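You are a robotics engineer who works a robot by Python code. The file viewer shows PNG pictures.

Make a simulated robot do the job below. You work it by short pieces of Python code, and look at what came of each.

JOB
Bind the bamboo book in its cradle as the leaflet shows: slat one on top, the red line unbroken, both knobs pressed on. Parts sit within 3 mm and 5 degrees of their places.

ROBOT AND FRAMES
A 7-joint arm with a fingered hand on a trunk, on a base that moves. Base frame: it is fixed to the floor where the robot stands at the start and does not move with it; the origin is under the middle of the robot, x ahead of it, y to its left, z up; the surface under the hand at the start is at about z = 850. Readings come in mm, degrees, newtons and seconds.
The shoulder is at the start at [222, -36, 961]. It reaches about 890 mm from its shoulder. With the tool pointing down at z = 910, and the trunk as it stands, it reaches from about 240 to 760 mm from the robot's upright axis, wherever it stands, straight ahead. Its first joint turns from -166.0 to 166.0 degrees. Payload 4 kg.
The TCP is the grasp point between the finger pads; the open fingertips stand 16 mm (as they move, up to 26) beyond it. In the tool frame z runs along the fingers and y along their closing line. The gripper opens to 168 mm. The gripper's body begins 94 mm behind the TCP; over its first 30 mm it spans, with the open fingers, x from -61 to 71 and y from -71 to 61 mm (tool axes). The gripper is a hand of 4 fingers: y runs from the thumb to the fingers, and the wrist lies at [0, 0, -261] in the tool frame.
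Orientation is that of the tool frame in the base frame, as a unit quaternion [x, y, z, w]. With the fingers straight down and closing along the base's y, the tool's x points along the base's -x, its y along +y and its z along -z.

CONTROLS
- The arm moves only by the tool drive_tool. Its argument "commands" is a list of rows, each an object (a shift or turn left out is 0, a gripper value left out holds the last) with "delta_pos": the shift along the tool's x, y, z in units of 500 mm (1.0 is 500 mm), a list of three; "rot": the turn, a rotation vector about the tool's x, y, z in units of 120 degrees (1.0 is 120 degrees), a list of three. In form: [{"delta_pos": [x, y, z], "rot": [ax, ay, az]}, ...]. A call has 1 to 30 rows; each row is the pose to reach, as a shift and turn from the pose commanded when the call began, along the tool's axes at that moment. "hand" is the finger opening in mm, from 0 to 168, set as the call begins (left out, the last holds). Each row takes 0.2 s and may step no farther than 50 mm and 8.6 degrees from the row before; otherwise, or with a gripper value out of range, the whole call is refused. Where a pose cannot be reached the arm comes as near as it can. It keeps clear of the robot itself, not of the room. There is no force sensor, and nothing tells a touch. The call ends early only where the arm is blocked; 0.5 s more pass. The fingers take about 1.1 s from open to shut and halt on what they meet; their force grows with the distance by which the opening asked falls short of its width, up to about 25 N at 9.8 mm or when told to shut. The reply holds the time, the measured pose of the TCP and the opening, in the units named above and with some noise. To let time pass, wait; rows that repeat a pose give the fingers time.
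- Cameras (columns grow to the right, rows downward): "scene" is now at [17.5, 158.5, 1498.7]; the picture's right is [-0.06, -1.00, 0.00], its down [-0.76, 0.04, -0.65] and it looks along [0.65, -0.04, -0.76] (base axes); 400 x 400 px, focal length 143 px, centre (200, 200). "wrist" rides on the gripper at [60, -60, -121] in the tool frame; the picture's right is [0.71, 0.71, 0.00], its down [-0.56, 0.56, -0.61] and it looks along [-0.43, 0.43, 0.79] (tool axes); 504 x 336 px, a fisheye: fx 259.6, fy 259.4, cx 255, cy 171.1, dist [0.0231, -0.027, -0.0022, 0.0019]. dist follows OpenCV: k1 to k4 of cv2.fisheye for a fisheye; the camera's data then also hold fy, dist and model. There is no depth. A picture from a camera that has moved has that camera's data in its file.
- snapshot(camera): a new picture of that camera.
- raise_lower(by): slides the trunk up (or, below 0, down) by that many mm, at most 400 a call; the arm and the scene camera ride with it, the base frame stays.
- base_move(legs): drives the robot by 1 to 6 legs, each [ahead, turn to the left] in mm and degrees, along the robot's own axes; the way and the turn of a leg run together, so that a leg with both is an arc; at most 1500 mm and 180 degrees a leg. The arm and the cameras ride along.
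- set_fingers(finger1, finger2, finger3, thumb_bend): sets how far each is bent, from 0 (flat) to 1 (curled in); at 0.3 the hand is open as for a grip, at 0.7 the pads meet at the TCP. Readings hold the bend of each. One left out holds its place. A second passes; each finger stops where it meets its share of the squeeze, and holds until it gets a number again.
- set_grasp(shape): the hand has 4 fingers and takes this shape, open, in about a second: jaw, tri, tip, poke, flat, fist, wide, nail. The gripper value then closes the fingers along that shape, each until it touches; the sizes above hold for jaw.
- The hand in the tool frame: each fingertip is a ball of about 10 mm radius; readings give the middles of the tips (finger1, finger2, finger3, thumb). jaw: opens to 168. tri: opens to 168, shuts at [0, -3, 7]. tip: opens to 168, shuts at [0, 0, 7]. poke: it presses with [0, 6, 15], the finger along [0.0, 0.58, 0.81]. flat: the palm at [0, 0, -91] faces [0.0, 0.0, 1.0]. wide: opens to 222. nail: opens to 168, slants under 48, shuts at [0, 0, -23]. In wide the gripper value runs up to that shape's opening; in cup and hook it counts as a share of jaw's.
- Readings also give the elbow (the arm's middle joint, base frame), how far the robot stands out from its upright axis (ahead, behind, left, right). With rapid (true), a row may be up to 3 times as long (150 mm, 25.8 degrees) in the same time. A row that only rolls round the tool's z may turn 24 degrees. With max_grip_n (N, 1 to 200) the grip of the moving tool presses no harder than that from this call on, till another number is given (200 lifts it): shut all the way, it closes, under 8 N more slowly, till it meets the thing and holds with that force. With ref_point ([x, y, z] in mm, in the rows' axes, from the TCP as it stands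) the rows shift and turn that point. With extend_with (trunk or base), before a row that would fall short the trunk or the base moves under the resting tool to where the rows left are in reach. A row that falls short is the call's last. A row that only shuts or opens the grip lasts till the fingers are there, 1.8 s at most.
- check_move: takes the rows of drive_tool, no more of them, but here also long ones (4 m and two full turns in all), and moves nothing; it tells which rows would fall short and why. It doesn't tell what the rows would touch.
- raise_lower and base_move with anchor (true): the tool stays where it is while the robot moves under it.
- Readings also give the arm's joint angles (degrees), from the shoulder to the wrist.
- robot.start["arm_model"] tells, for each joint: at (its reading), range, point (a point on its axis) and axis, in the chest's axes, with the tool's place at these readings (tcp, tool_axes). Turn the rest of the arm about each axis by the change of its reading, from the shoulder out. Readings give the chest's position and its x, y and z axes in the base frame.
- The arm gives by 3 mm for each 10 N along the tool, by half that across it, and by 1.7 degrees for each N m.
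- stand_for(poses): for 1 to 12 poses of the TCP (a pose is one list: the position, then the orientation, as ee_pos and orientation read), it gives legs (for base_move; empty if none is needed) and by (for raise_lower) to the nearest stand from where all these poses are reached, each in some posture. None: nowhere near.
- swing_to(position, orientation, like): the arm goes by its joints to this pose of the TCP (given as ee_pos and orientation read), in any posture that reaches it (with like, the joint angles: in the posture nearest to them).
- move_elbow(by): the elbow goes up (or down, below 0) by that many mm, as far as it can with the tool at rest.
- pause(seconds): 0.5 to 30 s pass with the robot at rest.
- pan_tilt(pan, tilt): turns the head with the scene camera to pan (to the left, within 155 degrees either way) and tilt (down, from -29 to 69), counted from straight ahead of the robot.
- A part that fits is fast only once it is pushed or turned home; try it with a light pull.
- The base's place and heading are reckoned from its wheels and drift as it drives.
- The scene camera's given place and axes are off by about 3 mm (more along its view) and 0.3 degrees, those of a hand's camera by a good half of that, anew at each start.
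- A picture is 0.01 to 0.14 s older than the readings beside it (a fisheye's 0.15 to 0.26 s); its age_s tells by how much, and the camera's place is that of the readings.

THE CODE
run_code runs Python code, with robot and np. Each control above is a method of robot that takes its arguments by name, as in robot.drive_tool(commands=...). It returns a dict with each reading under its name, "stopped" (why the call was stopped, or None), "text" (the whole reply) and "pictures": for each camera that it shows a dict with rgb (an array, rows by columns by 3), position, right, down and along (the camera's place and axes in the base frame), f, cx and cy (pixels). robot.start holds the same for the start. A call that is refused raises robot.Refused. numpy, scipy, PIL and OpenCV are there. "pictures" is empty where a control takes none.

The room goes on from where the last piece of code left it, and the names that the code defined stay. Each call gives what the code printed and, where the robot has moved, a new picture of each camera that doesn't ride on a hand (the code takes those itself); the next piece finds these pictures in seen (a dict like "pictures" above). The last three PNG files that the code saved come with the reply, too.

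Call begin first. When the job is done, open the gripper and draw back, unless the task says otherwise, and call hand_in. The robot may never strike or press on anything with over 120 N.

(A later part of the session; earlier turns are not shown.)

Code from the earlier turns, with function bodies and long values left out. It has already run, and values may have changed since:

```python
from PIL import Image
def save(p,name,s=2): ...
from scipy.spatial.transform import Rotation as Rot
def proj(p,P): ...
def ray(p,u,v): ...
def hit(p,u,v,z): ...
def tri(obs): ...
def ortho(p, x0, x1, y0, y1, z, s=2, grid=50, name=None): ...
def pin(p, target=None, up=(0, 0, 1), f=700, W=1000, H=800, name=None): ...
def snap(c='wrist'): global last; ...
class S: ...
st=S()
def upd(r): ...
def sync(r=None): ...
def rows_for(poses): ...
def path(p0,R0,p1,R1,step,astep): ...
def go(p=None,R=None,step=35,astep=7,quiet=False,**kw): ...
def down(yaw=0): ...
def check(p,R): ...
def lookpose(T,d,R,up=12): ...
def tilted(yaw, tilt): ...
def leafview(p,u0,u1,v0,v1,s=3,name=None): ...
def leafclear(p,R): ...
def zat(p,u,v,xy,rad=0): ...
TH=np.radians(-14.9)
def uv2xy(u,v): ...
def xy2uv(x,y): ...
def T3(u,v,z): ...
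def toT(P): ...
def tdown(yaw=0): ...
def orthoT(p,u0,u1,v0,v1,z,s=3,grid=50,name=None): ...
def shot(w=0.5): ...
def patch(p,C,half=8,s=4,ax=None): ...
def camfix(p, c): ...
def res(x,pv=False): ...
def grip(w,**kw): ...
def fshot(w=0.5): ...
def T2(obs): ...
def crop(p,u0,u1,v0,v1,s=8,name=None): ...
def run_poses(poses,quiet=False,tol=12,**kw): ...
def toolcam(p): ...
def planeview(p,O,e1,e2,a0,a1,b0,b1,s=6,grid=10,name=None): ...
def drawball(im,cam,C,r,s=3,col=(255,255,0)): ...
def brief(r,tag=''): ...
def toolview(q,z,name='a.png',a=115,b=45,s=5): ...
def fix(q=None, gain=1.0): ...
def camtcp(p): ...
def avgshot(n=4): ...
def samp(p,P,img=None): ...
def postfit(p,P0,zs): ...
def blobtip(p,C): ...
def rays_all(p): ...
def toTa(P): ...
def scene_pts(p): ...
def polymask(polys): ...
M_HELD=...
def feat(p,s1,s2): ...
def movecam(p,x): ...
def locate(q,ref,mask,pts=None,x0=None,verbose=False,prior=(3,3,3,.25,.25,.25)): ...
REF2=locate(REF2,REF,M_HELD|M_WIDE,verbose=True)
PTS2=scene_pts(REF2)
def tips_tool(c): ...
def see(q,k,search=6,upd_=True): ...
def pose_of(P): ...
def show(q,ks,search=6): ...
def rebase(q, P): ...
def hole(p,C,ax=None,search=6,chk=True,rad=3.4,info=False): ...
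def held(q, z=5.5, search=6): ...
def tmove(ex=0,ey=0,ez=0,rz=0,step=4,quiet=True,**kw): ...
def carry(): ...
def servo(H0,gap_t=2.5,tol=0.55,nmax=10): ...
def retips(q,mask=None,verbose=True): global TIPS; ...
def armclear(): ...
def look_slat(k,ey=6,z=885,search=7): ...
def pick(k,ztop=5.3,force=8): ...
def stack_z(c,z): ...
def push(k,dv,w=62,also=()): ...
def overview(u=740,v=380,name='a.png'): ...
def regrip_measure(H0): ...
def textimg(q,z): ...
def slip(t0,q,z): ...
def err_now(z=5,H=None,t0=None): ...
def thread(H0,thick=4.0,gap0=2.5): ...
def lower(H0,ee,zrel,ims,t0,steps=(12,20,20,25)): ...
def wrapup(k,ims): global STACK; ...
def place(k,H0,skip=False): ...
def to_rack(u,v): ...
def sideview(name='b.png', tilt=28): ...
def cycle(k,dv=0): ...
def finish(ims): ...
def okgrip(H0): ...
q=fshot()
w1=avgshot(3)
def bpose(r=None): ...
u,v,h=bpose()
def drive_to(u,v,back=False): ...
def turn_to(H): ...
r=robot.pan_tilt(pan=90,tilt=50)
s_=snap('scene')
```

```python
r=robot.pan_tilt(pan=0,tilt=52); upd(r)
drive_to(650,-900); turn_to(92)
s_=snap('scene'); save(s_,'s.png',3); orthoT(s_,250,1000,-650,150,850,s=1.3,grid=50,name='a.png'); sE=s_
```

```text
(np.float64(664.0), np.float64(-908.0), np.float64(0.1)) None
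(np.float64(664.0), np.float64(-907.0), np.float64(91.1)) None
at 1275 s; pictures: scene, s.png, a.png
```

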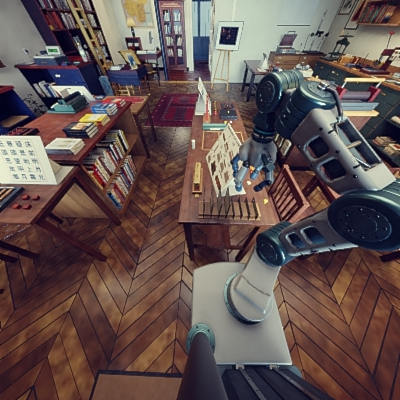

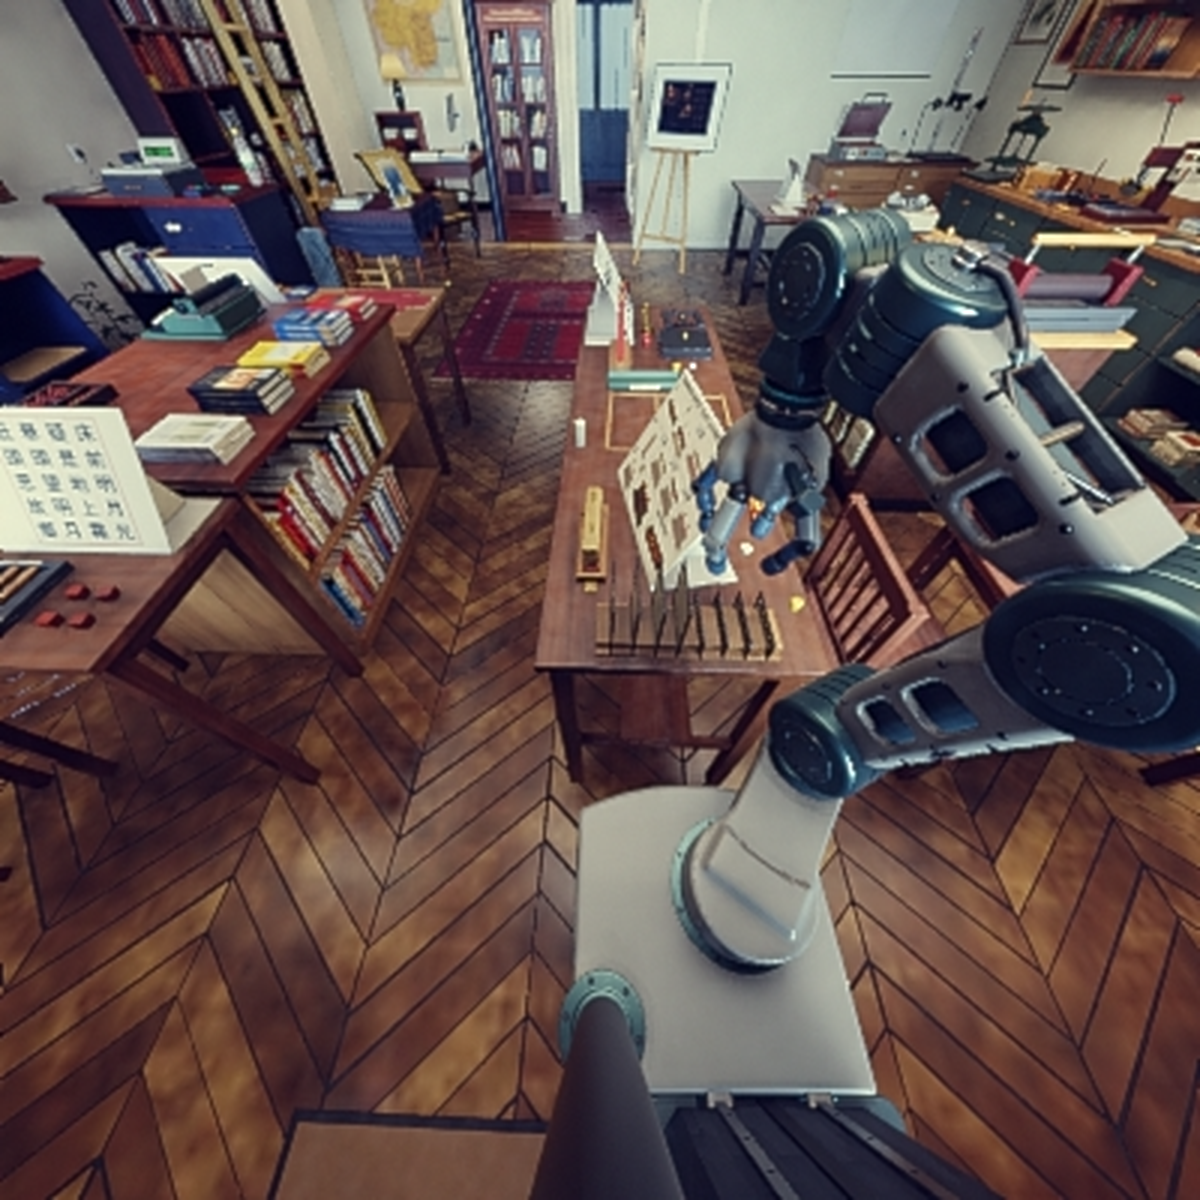

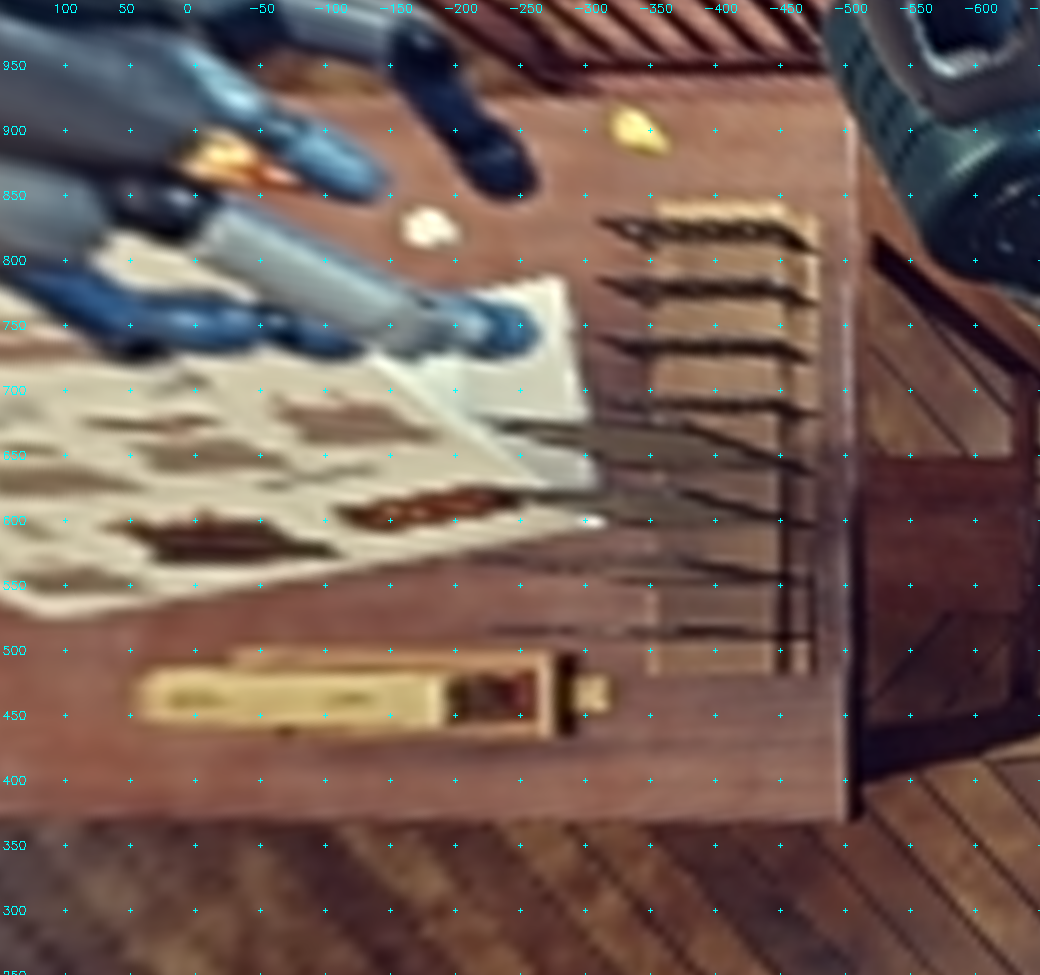

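```python
ORG=np.zeros(2); TH0=TH
def uv2xy(u,v): return np.array([u*np.cos(TH)-v*np.sin(TH)+ORG[0],u*np.sin(TH)+v*np.cos(TH)+ORG[1]])
def xy2uv(x,y):
    x=x-ORG[0]; y=y-ORG[1]; return np.array([x*np.cos(TH)+y*np.sin(TH),-x*np.sin(TH)+y*np.cos(TH)])
def D3(u,v,z): return T3(u,v,z)-T3(0,0,0)
def rereg(seen_uv,true_uv,dth=0):
    # the point that now reads seen_uv is really true_uv; the table's axes are turned by dth
    global ORG,TH
    P=uv2xy(*seen_uv); TH=TH+np.radians(dth); ORG=np.zeros(2); ORG=P-uv2xy(*true_uv)
rereg((467,-305),(420.5,-312),0.2); print(bpose())
drive_to(762,bpose()[1]); turn_to(90)
s_=snap('scene'); save(s_,'s.png',3); orthoT(s_,250,1000,-650,150,850,s=1.3,grid=50,name='a.png'); orthoT(s_,250,1200,-800,-200,0,s=1,grid=50,name='b.png');
```

```text
(np.float64(615.0), np.float64(-915.0), np.float64(90.9))
(np.float64(764.0), np.float64(-913.0), np.float64(1.4)) None
(np.float64(768.0), np.float64(-913.0), np.float64(85.9)) None
at 1284 s; pictures: scene, s.png, a.png, b.png
```

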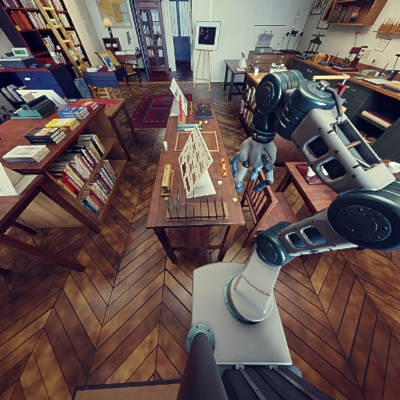

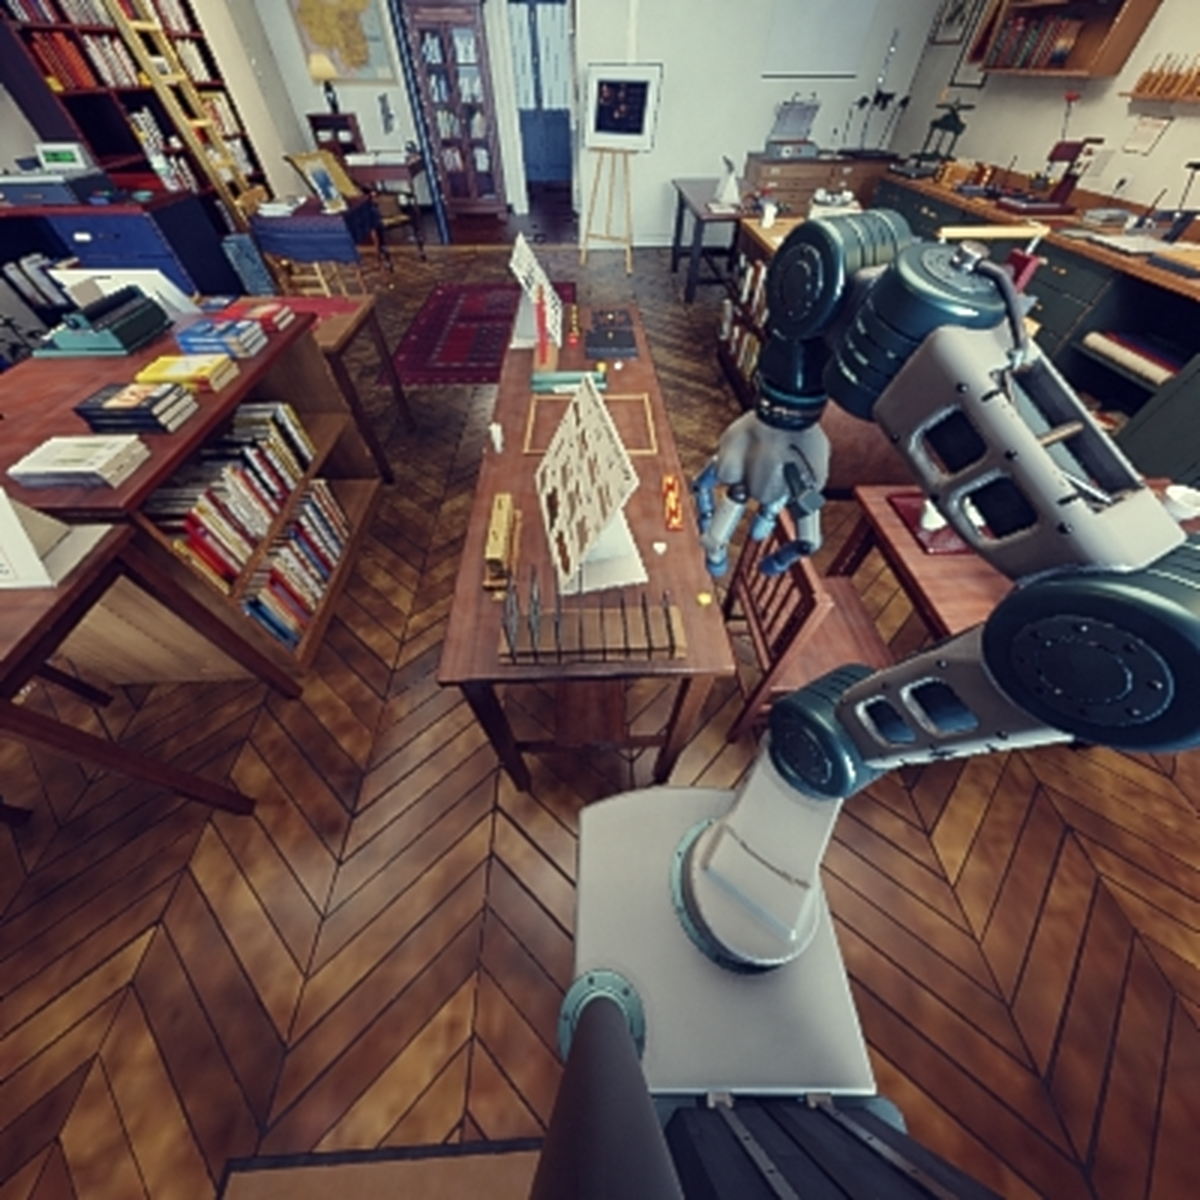

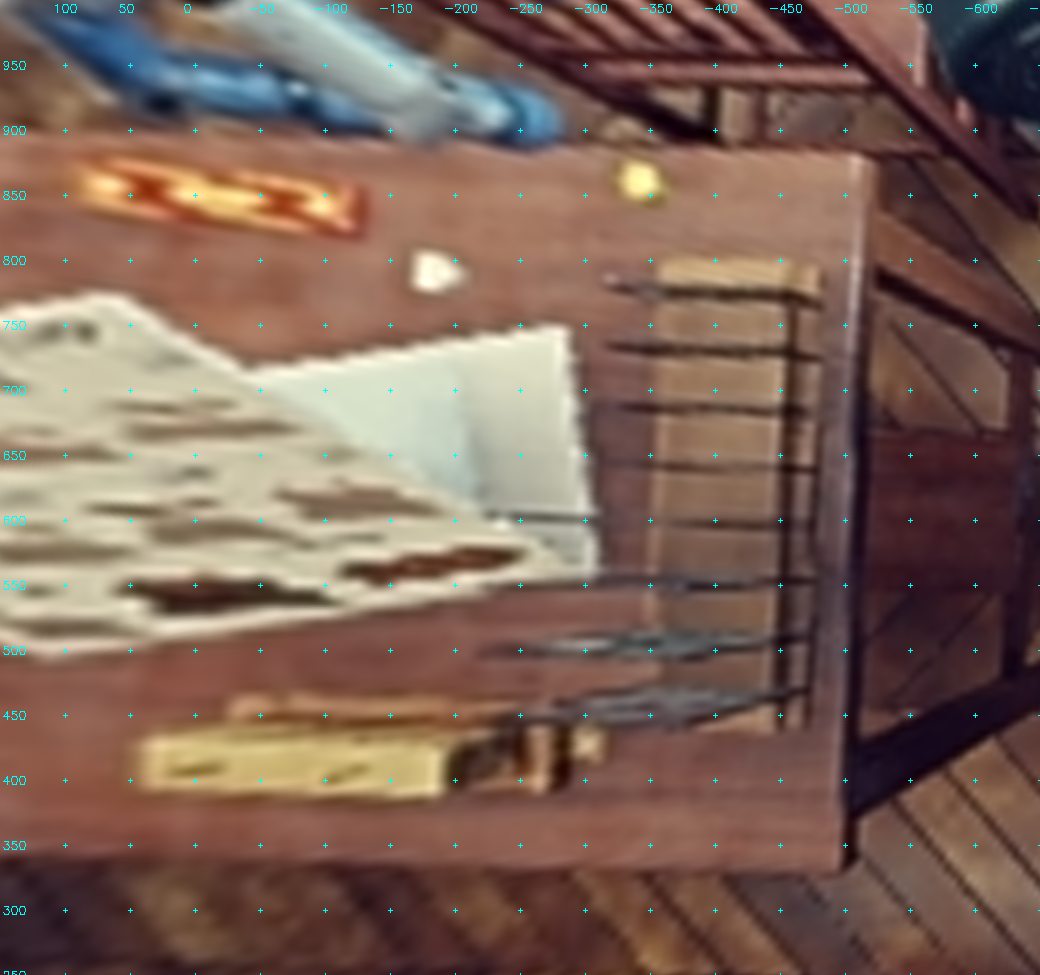

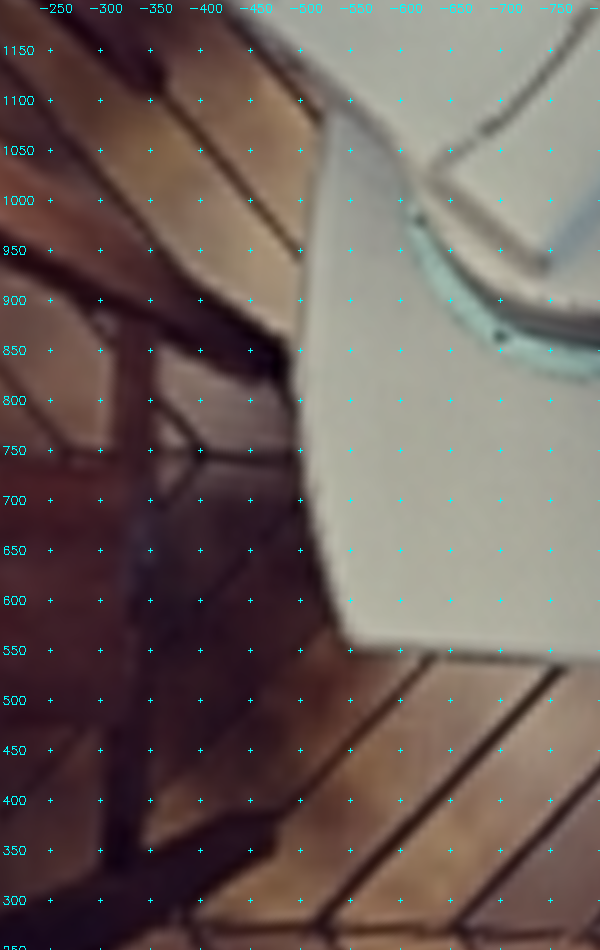

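```python
rereg((427,-302),(420.5,-312),-1.3); print(bpose())
r=robot.base_move(legs=[[130,0]]); sync(r); print(bpose(),r['stopped'],np.round(toT(st.mp)),st.r['joint angles'])
def tyaw(R=None):
    R=R or st.R; return (np.degrees((R*down(0).inv()).as_rotvec()[2])-np.degrees(TH)+180)%360-180
print(tyaw(), np.round(toT(np.array(st.r['elbow']))))
r=robot.set_grasp(shape='wide'); upd(r)
e1=avgshot(2); save(e1,'w.png')
for P_,yw in [((835,-37,868),-45),((835,-37,868),135),((420,-181,1000),-45),((420,-181,1000),135),((780,-200,868),45)]:
    print(P_,yw); check(T3(*P_),tdown(yw))
```

```text
(np.float64(775.0), np.float64(-915.0), np.float64(87.2))
(np.float64(781.0), np.float64(-780.0), np.float64(87.7)) None [ 797. -400. 1198.] [36.3, -63.3, -20.3, 97.5, 0.9, 103.1, -17.7]
41.18181675039958 [ 909. -648. 1362.]
(835, -37, 868) -45
every row is in reach
fingertips at the last pose, as now bent (base frame): [[795.0, -152.0, 879.0], [961.0, -199.0, 879.0], [913.0, -364.0, 879.0], [748.0, -317.0, 879.0]]
(835, -37, 868) 135
every row is in reach
fingertips at the last pose, as now bent (base frame): [[913.0, -364.0, 879.0], [747.0, -317.0, 879.0], [795.0, -152.0, 879.0], [960.0, -200.0, 879.0]]
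(420, -181, 1000) -45
every row is in reach
fingertips at the last pose, as now bent (base frame): [[357.0, -176.0, 1012.0], [522.0, -223.0, 1012.0], [474.0, -388.0, 1012.0], [310.0, -341.0, 1012.0]]
(420, -181, 1000) 135
every row is in reach
fingertips at the last pose, as now bent (base frame): [[474.0, -388.0, 1012.0], [309.0, -341.0, 1012.0], [357.0, -176.0, 1012.0], [522.0, -224.0, 1012.0]]
(780, -200, 868) 45
every row is in reach
fingertips at the last pose, as now bent (base frame): [[650.0, -458.0, 879.0], [697.0, -293.0, 879.0], [862.0, -341.0, 879.0], [815.0, -506.0, 879.0]]
at 1287 s; pictures: scene, w.png
```

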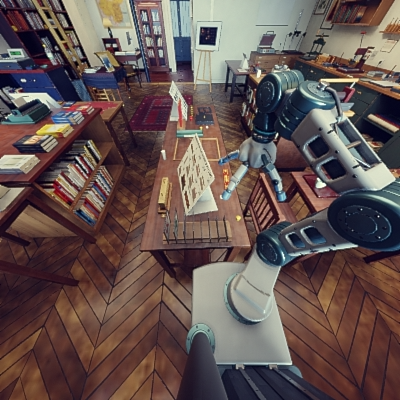

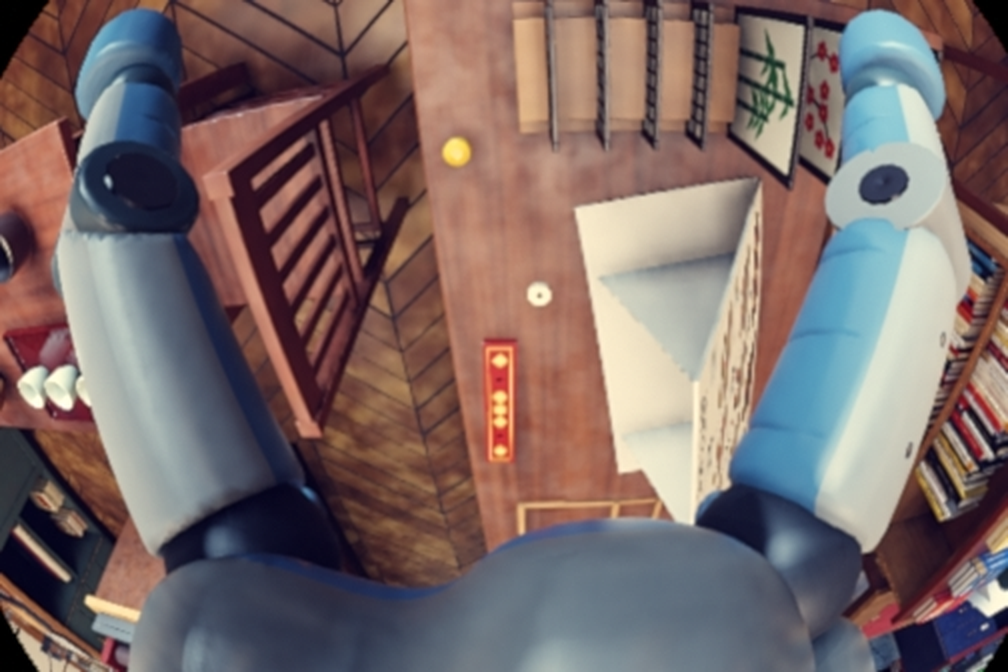

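```python
go(T3(850,-230,1130),tdown(41)); e2=avgshot(2); save(e2,'w.png'); print(st.r['joint angles'],np.round(toT(np.array(st.r['elbow']))))
orthoT(e2,640,960,-400,100,855,s=2.2,grid=20,name='a.png');
```

```text
t 1288.5 uvz [ 849.3 -233.7 1129.8] err [-0.7 -3.7 -0.2] rot err [-0.5  0.   0.2] w 221.6 chest z 1099.9 stop None
[39.1, -48.2, 10.6, 79.0, 1.2, 90.7, -35.8] [ 880. -516. 1351.]
at 1289 s; pictures: scene, w.png, a.png
```

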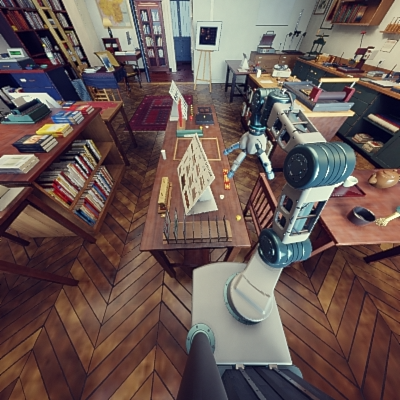

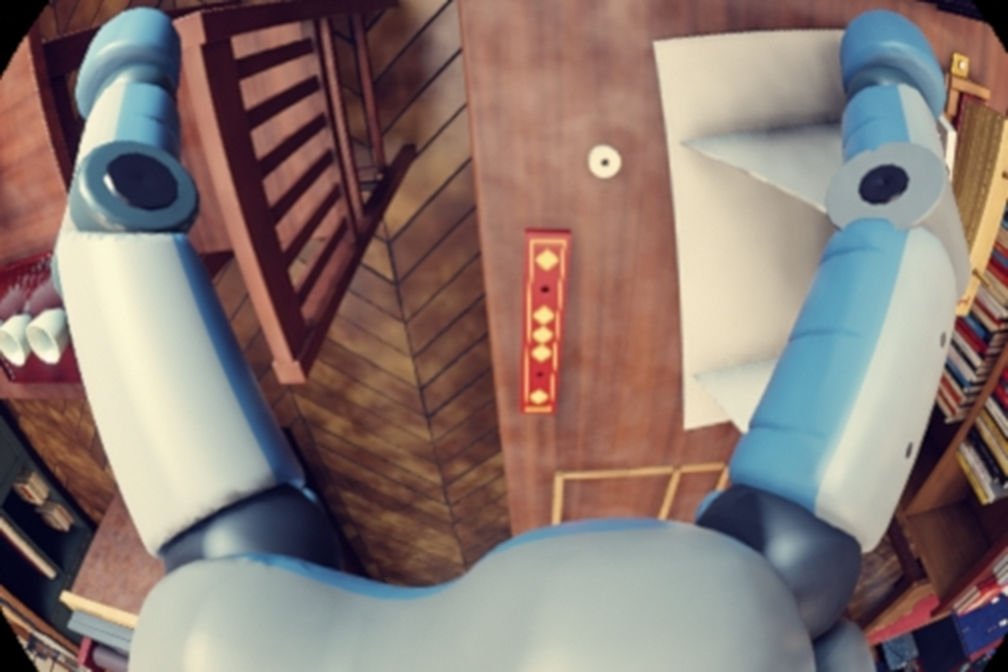

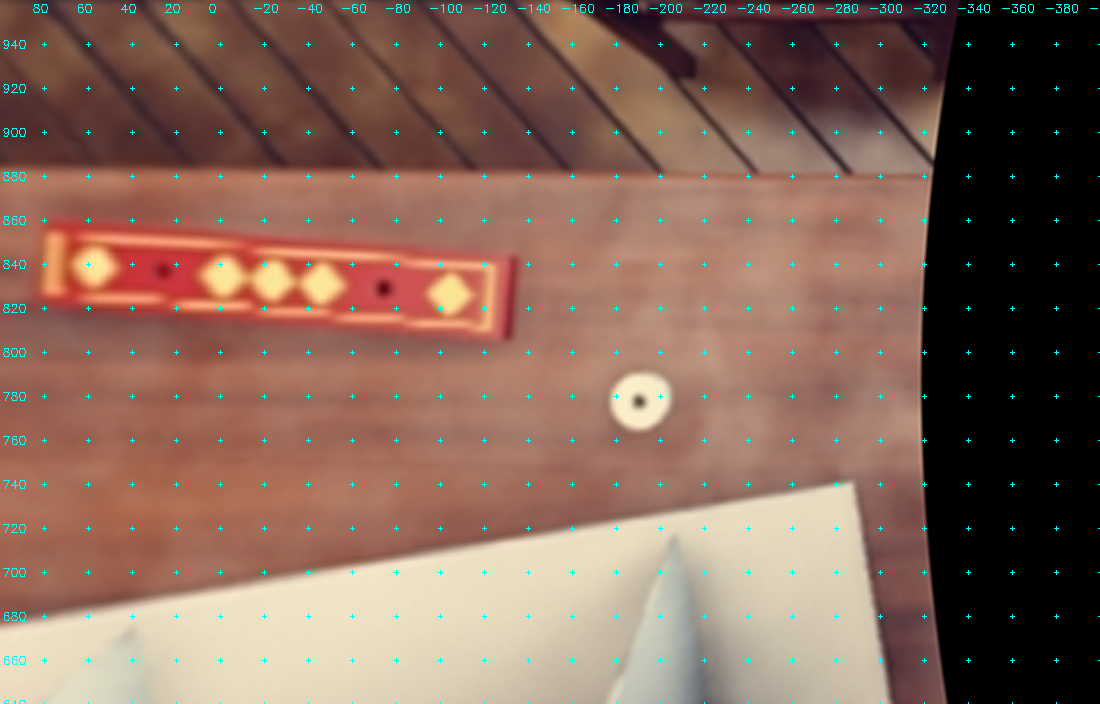

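```python
print('chair');T2([(e1,308,432),(e2,290,377)]);T2([(e1,218,183),(e2,195,30)])
print('cover holes');T2([(e1,500,380),(e2,544,289)]); T2([(e1,500,437),(e2,539,374)])
print('washer');T2([(e1,540,295),(e2,605,162)])
print('leaf base corner');T2([(e1,575,209),(e2,654,41)])
for z in (1100,1110,1120): print('top corner',np.round(toT(hit(e1,696/2,381/2,z))), 'bottom',np.round(toT(hit(e1,760/2,179/2,850))))
print('knob',np.round(toT(hit(e1,456/2,151/2,868))))
print('panel tops', [np.round(toT(hit(e1,792/2,189/2,z))) for z in (960,980,1000)], np.round(toT(hit(e1,729/2,132/2,865))))
print('lattice', [np.round(toT(hit(e1,700/2,149/2,z))) for z in (900,920,940)])
```

```text
chair
[1118.7   32.7  834.1] [[0.3, -0.1], [-0.4, 0.1]]
[1112.4 -347.6  828.5] [[1.3, -0.4], [-1.7, 0.4]]
cover holes
[829.3 -78.1 861.5] [[-0.2, -0.1], [0.3, 0.2]]
[836.9  15.7 867.4] [[-0.3, -0.2], [0.4, 0.2]]
washer
[ 777.7 -191.4  857.8] [[-0.0, -0.0], [0.0, 0.0]]
leaf base corner
[ 740.6 -287.7  857.6] [[-0.1, -0.0], [0.1, 0.0]]
top corner [ 693. -280. 1100.] bottom [ 548. -315.  850.]
top corner [ 697. -290. 1110.] bottom [ 548. -315.  850.]
top corner [ 702. -299. 1120.] bottom [ 548. -315.  850.]
knob [ 846. -356.  868.]
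panel tops [array([ 574., -348.,  960.]), array([ 586., -356.,  980.]), array([ 598., -363., 1000.])] [ 595. -367.  865.]
lattice [array([ 635., -360.,  900.]), array([ 643., -366.,  920.]), array([ 650., -372.,  940.])]
at 1289 s; pictures: none, as the robot has not moved
```

```python
LTOP=(T3(697,-290,1110),T3(634,135,1110))
def segdist(a,b,c,d):
    s=np.linspace(0,1,40)[:,None]; A=a+(b-a)*s; B=c+(d-c)*s; return np.linalg.norm(A[:,None]-B[None],axis=-1).min()
def armclear():
    el=np.array(st.r['elbow']); wr=st.mp+st.mR.apply([0,0,-261]); return min(segdist(el,wr,*LTOP),segdist(st.mp,wr,*LTOP))
r=robot.set_grasp(shape='jaw'); upd(r); grip(82)
go(T3(850,-150,1060),tdown(-49.6)); q=fshot(); fix(q)
go(T3(825,-26,905),step=20); q=fshot(); save(q,'w.png'); print(st.r['joint angles'],armclear(),np.round(toT(np.array(st.r['elbow']))))
toolview(q,43,b=55);
```

```text
t 1294.7 uvz [ 849.6 -154.8 1057.9] err [-0.4 -4.8 -2.1] rot err [-0.1  0.3  0.1] w 81.3 chest z 1101.0 stop None
 t 1297.8 uvz [825.5 -26.8 906.9] err [ 0.5 -0.8  1.9] rot err [-0.2  0.1  0.3] w 81.3 chest z 1101.0 stop None
[9.7, -11.1, 62.3, 39.5, -0.7, 78.4, 48.8] 148.476892522011 [ 823. -314. 1191.]
at 1298 s; pictures: scene, w.png, a.png
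```

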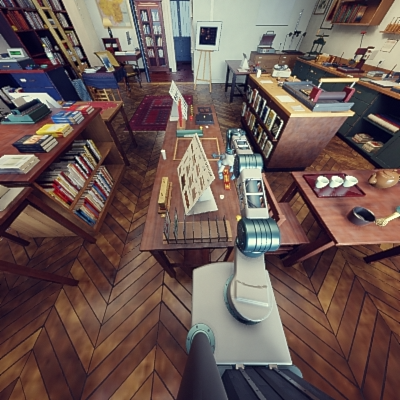

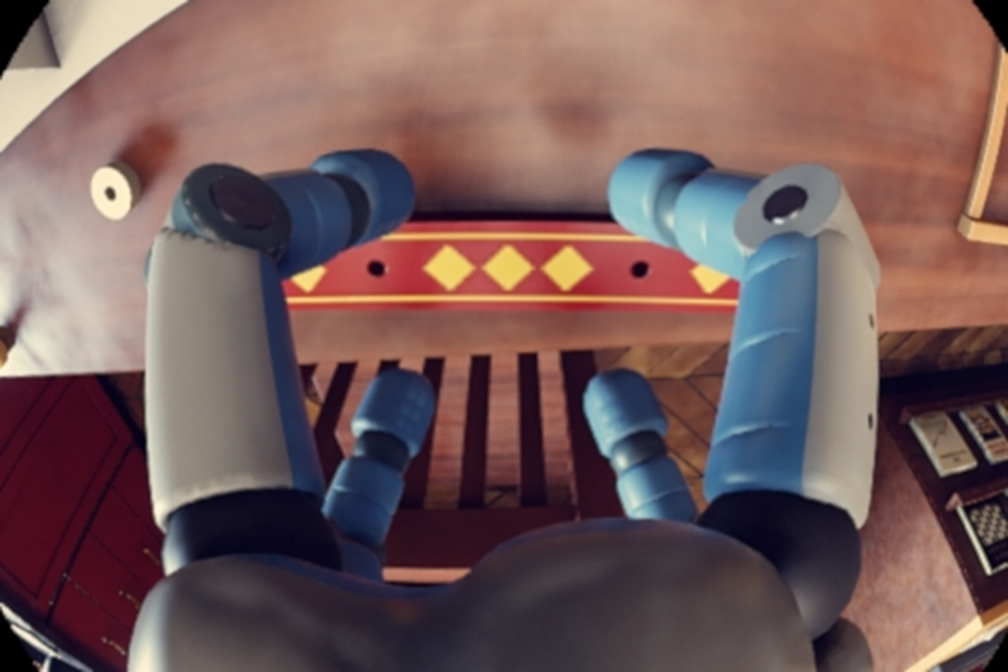

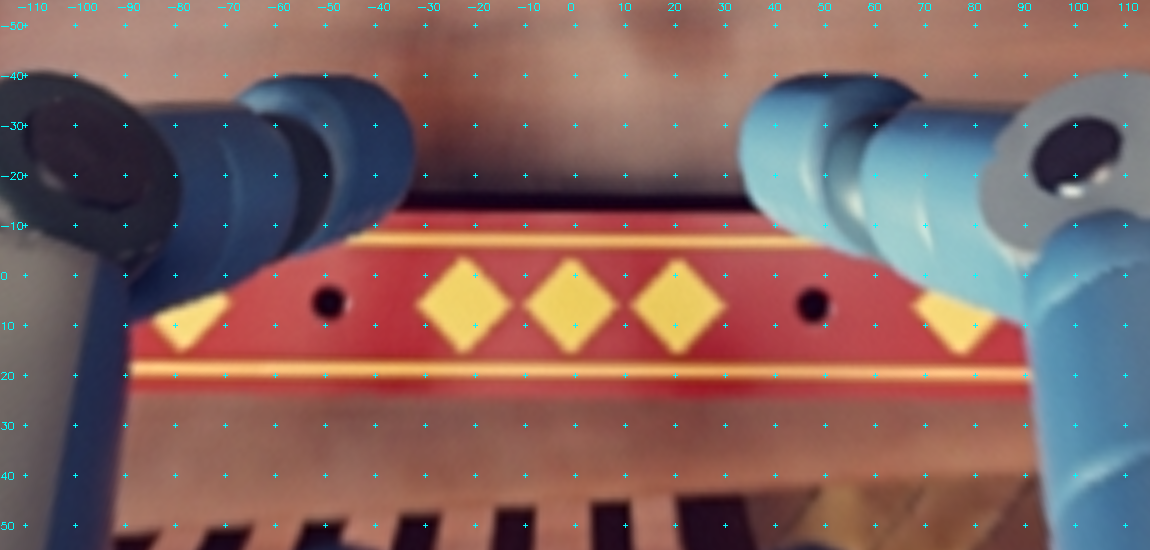

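```python
H=held(q,46,search=9); print(np.round(H,1)); m=H.mean(0); rz=np.degrees((H[0,1]-H[1,1])/100)
tmove(m[0],m[1],m[2]-22,rz,step=8,hand=76); q=fshot(); H=held(q,22); print(np.round(H,1)); m=H.mean(0); rz=np.degrees((H[0,1]-H[1,1])/100)
tmove(m[0],m[1],m[2]-8.5,rz,step=4,quiet=False); q=fshot(); H=held(q,8.5); print(np.round(H,1),st.r['fingertips']); im1=toolview(q,8.5,None,a=80,b=35,s=7)
Image.fromarray(im1).save('a.png')
```

```text
[[ 49.1   9.   48.2]
 [-50.9   8.4  48.2]]
[[ 50.7  -0.9  20.3]
 [-49.3  -0.6  20.3]]
 t 1300.8 uvz [833.7 -28.5 868. ] err [ 0.8 -1.7  1. ] rot err [-0.2  0.1 -0. ] w 75.4 chest z 1101.0 stop None
[[ 51.   -0.8   9.1]
 [-49.   -0.6   9.1]] [[47.6, -0.2, 7.1], [-0.3, 47.1, 7.1], [-46.8, 0.1, 6.3], [0.2, -47.9, 7.4]]
at 1301 s; pictures: scene, a.png
```

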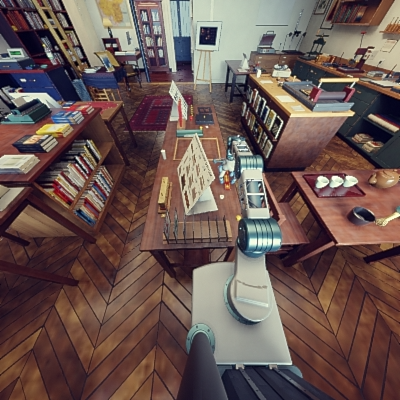

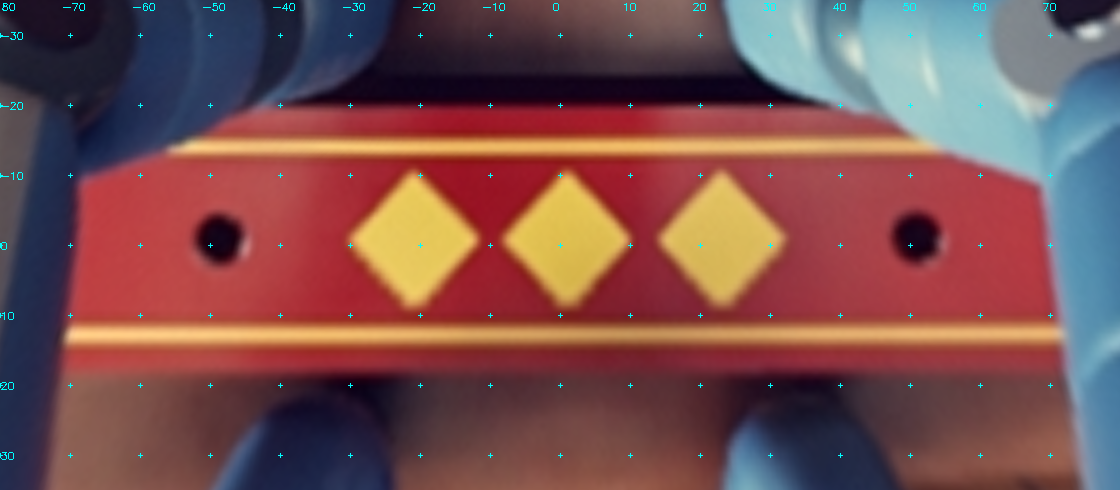

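```python
tmove(0.6,-0.4,1.0); r=grip(50,max_grip_n=10); q=fshot(); print(st.r['width'],np.round(held(q,8.5),1).tolist(),st.r['fingertips'])
go(st.p+[0,0,12],step=4,quiet=True)
for i in range(3):
    q=fshot(1.5); H=held(q,8.5); print(st.r['width'],None if H is None else np.round(H,1).tolist(),st.r['fingertips'])
toolview(q,8.5,a=80,b=35,s=7);
```

```text
57.7 [[50.1, 0.3, 8.4], [-49.9, 0.6, 8.4]] [[36.1, -0.3, 5.5], [0.2, 36.6, 6.2], [-37.7, -0.4, 5.3], [-0.5, -35.5, 5.6]]
50.8 None [[34.7, 0.0, 6.4], [0.4, 33.8, 6.5], [-33.5, -0.5, 7.0], [-0.3, -33.8, 7.2]]
50.8 None [[34.7, 0.0, 6.4], [0.4, 33.8, 6.5], [-33.5, -0.5, 7.0], [-0.3, -33.8, 7.2]]
50.8 None [[34.7, 0.0, 6.4], [0.4, 33.8, 6.5], [-33.5, -0.5, 7.0], [-0.3, -33.8, 7.2]]
at 1309 s; pictures: scene, a.png
```

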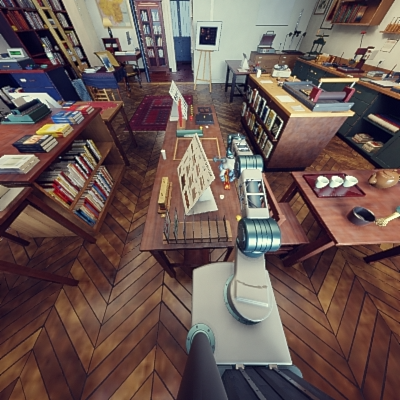

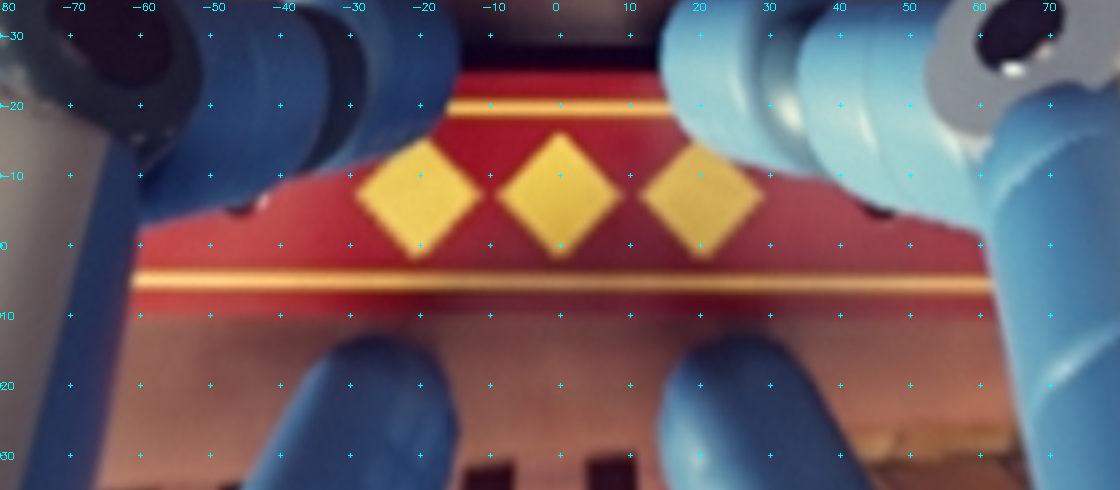

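```python
go(st.p+[0,0,15],step=8,quiet=True); grip(82); q=fshot(); H=held(q,35,search=8); print(H)
```

```text
[[ 49.67129767  -0.12440416  34.15257823]
 [-50.32799527  -0.50045135  34.15257823]]
at 1311 s; pictures: scene
```

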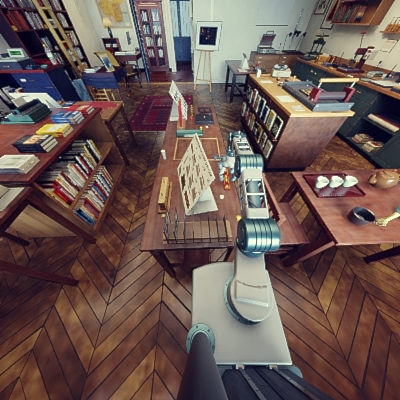

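```python
go(st.p+[0,0,10],st.R*Rot.from_euler('z',45,degrees=True),step=10); print(tyaw(),st.r['joint angles'])
r=robot.set_grasp(shape='tip'); upd(r); r=grip(52); print(r['fingertips'],r['bend'])
q=fshot(); save(q,'w.png')
X1=np.array([1,0,0.]);Y1=np.array([0,1,0.])
def toolxy(q,z,name='a.png',a=115,b=45,s=5): return planeview(toolcam(q),[0,0,z],X1,Y1,-a,a,-b,b,s=s,name=name)
toolxy(q,45);
```

```text
t 1312.5 uvz [833.5 -25.8 902.9] err [ 0.9  0.4 -0.1] rot err [-0.1  0.1  0.4] w 81.9 chest z 1101.0 stop None
-94.74782972943646 [4.4, -3.4, 61.3, 42.2, -0.5, 76.6, 91.3]
[[123.8, -0.3, -12.2], [-0.4, 36.6, 7.0], [-124.0, 0.2, -12.4], [0.0, -36.1, 7.1]] [0.05, 0.57, 0.05, 0.58]
at 1316 s; pictures: scene, w.png, a.png
```

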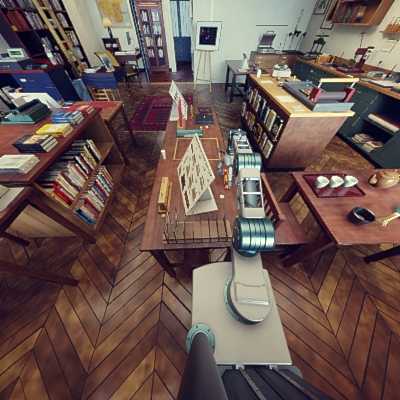

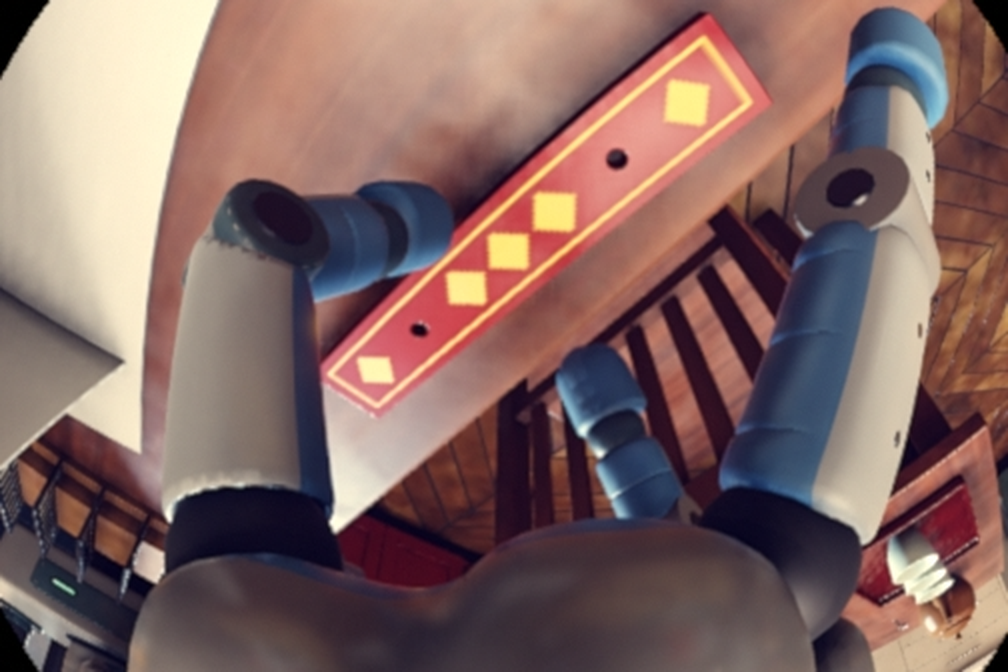

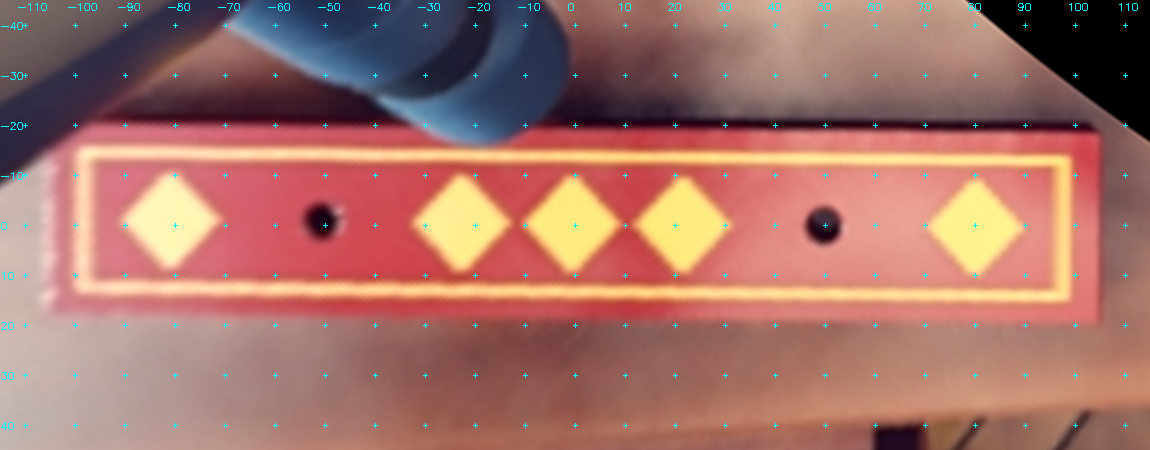

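```python
def heldxy(q,z,search=6):
    tc=toolcam(q); out=[]
    for s in (1,-1):
        h=hole(tc,np.array([s*50,0,z]),ax=(X1,Y1),search=search)
        if h is None: return None
        out.append(hit(tc,h[0],h[1],z))
    k=100/np.linalg.norm(out[0]-out[1]); c=tc['position']; return np.array([c+(X-c)*k for X in out])
def xmove(x=0,y=0,z=0,rz=0,step=4,quiet=True,**kw):
    return go(st.p+st.R.apply([x,y,z]),st.R*Rot.from_euler('z',rz,degrees=True),step=step,quiet=quiet,**kw)
H=heldxy(q,45); print(np.round(H,1)); m=H.mean(0); rz=np.degrees((H[0,1]-H[1,1])/100)
xmove(m[0],m[1],m[2]-22,rz,step=8); q=avgshot(3); COVT=q; H=heldxy(q,22); COVH=H; print(np.round(H,1)); m=H.mean(0); rz=np.degrees((H[0,1]-H[1,1])/100)
xmove(m[0],m[1],m[2]-8.3,rz,step=4,quiet=False); q=fshot(); H=heldxy(q,8.5); print(np.round(H,1),st.r['fingertips'])
r=grip(0,max_grip_n=8); q=fshot(); print(st.r['width'],np.round(heldxy(q,8.5),1).tolist(),st.r['fingertips']); im1=toolxy(q,8.5,None)
go(st.p+[0,0,10],step=3,quiet=True)
for i in range(2):
    q=fshot(1.5); H=heldxy(q,8.5); print(st.r['width'],None if H is None else np.round(H,1).tolist(),st.r['fingertips'])
Image.fromarray(np.vstack([im1,toolxy(q,8.5,None)])).save('a.png')
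```

```text
[[ 49.7  -0.4  43.7]
 [-50.3  -1.3  43.7]]
[[ 49.1   0.7  23. ]
 [-50.9   0.8  23. ]]
 t 1318.8 uvz [832.5 -26.9 866.6] err [0.1 0.5 0. ] rot err [-0.1  0.2  0.1] w 51.8 chest z 1101.1 stop None
[[ 50.   -0.8   9.2]
 [-50.   -0.8   9.2]] [[123.8, -0.3, -12.2], [-0.4, 36.6, 7.0], [-124.0, 0.2, -12.4], [-0.2, -35.5, 6.7]]
35.0 [[50.4, 1.3, 9.3], [-49.6, 1.5, 9.3]] [[120.6, -0.2, -9.8], [0.2, 26.8, 5.9], [-119.9, 0.1, -10.4], [0.7, -24.4, 6.2]]
18.8 [[50.4, 1.2, 16.8], [-49.6, 0.7, 16.8]] [[106.3, 0.2, 1.0], [-0.7, 19.7, 6.7], [-103.1, 0.0, 1.2], [0.4, -18.8, 6.5]]
18.8 [[50.4, 1.2, 16.8], [-49.6, 0.7, 16.8]] [[98.1, -0.5, 5.2], [-0.7, 19.7, 6.7], [-98.2, 0.6, 5.1], [0.4, -18.8, 6.5]]
at 1325 s; pictures: scene, a.png
```

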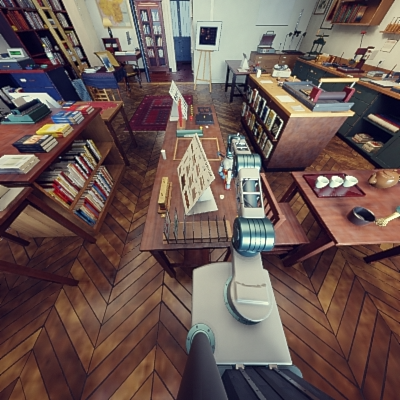

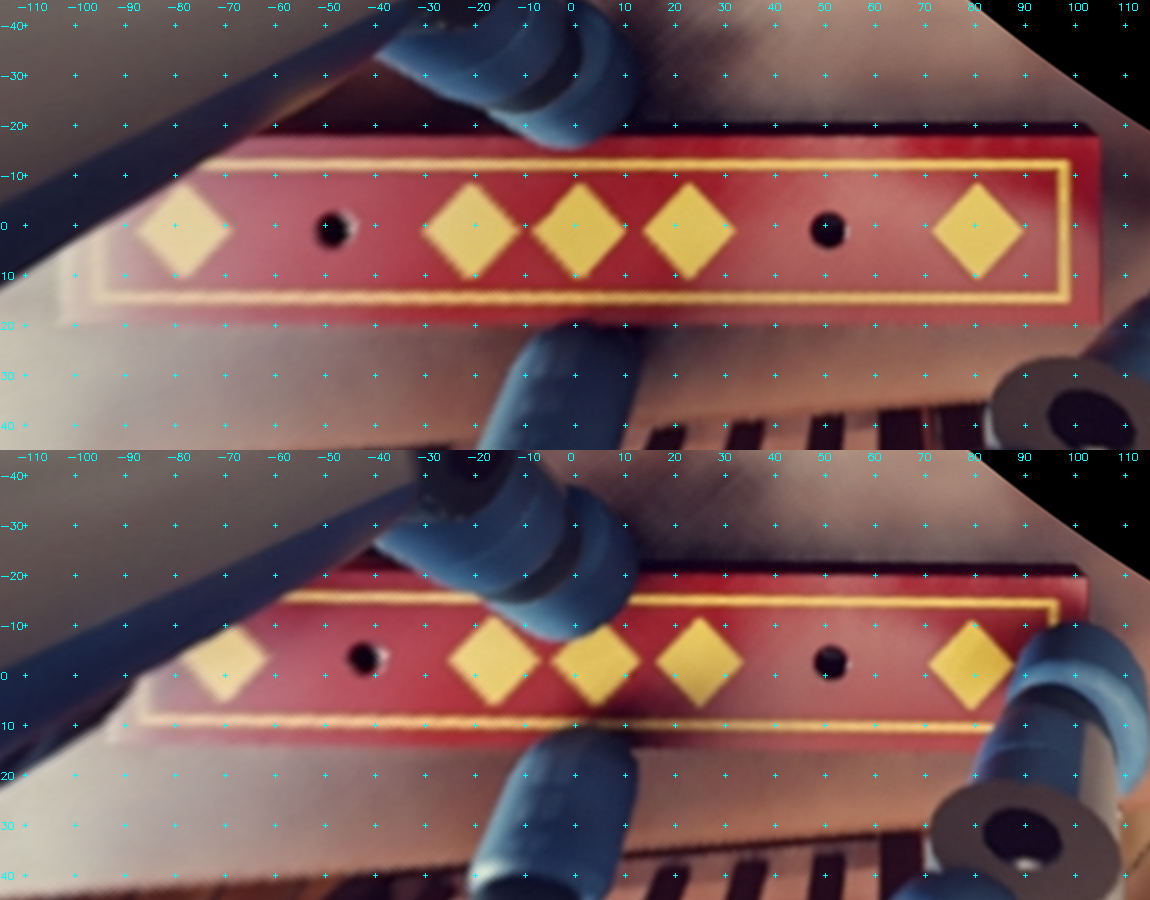

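```python
go(st.p+[0,0,25],step=8,quiet=True,hand=60); r=robot.set_grasp(shape='nail'); upd(r); r=grip(48,max_grip_n=5); print(r['fingertips'],r['bend'])
q=fshot(); H=heldxy(q,44); print(np.round(H,1)); m=H.mean(0); rz=np.degrees((H[0,1]-H[1,1])/100)
xmove(m[0],m[1],m[2]-5,rz,step=8); q=fshot(); H=heldxy(q,5); print(np.round(H,1)); zc=H[0,2]
for i in range(5):
    xmove(0,0,3.5,step=3.5); q=fshot(); H=heldxy(q,zc-3); zc=H[0,2]; print('cover top',np.round(H.mean(0),1),'err z %.1f'%(st.mp-st.p)[2],st.r['fingertips'],st.r['bend'])
    if (st.mp-st.p)[2]>4: break
save(q,'w.png'); toolxy(q,zc);
```

```text
[[123.8, -0.4, -11.4], [-0.2, 32.9, -22.3], [-123.5, 0.5, -12.8], [0.2, -32.4, -21.9]] [0.05, 0.64, 0.05, 0.45]
Traceback (most recent call last):
  File "code97", line 3, in <module>
    q=fshot(); H=heldxy(q,44); print(np.round(H,1)); m=H.mean(0); rz=np.degrees((H[0,1]-H[1,1])/100)
                                     ~~~~~~~~^^^^^
TypeError: unsupported operand type(s) for *: 'NoneType' and 'float'
at 1330 s; pictures: scene
```

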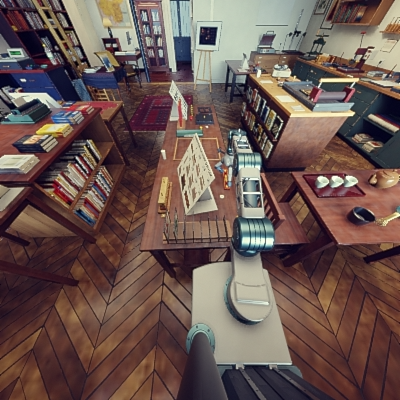

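```python
save(q,'w.png'); toolxy(q,44); print(toT(st.mp))
```

```text
[833.06814564 -27.14348109 901.5       ]
at 1330 s; pictures: w.png, a.png
```

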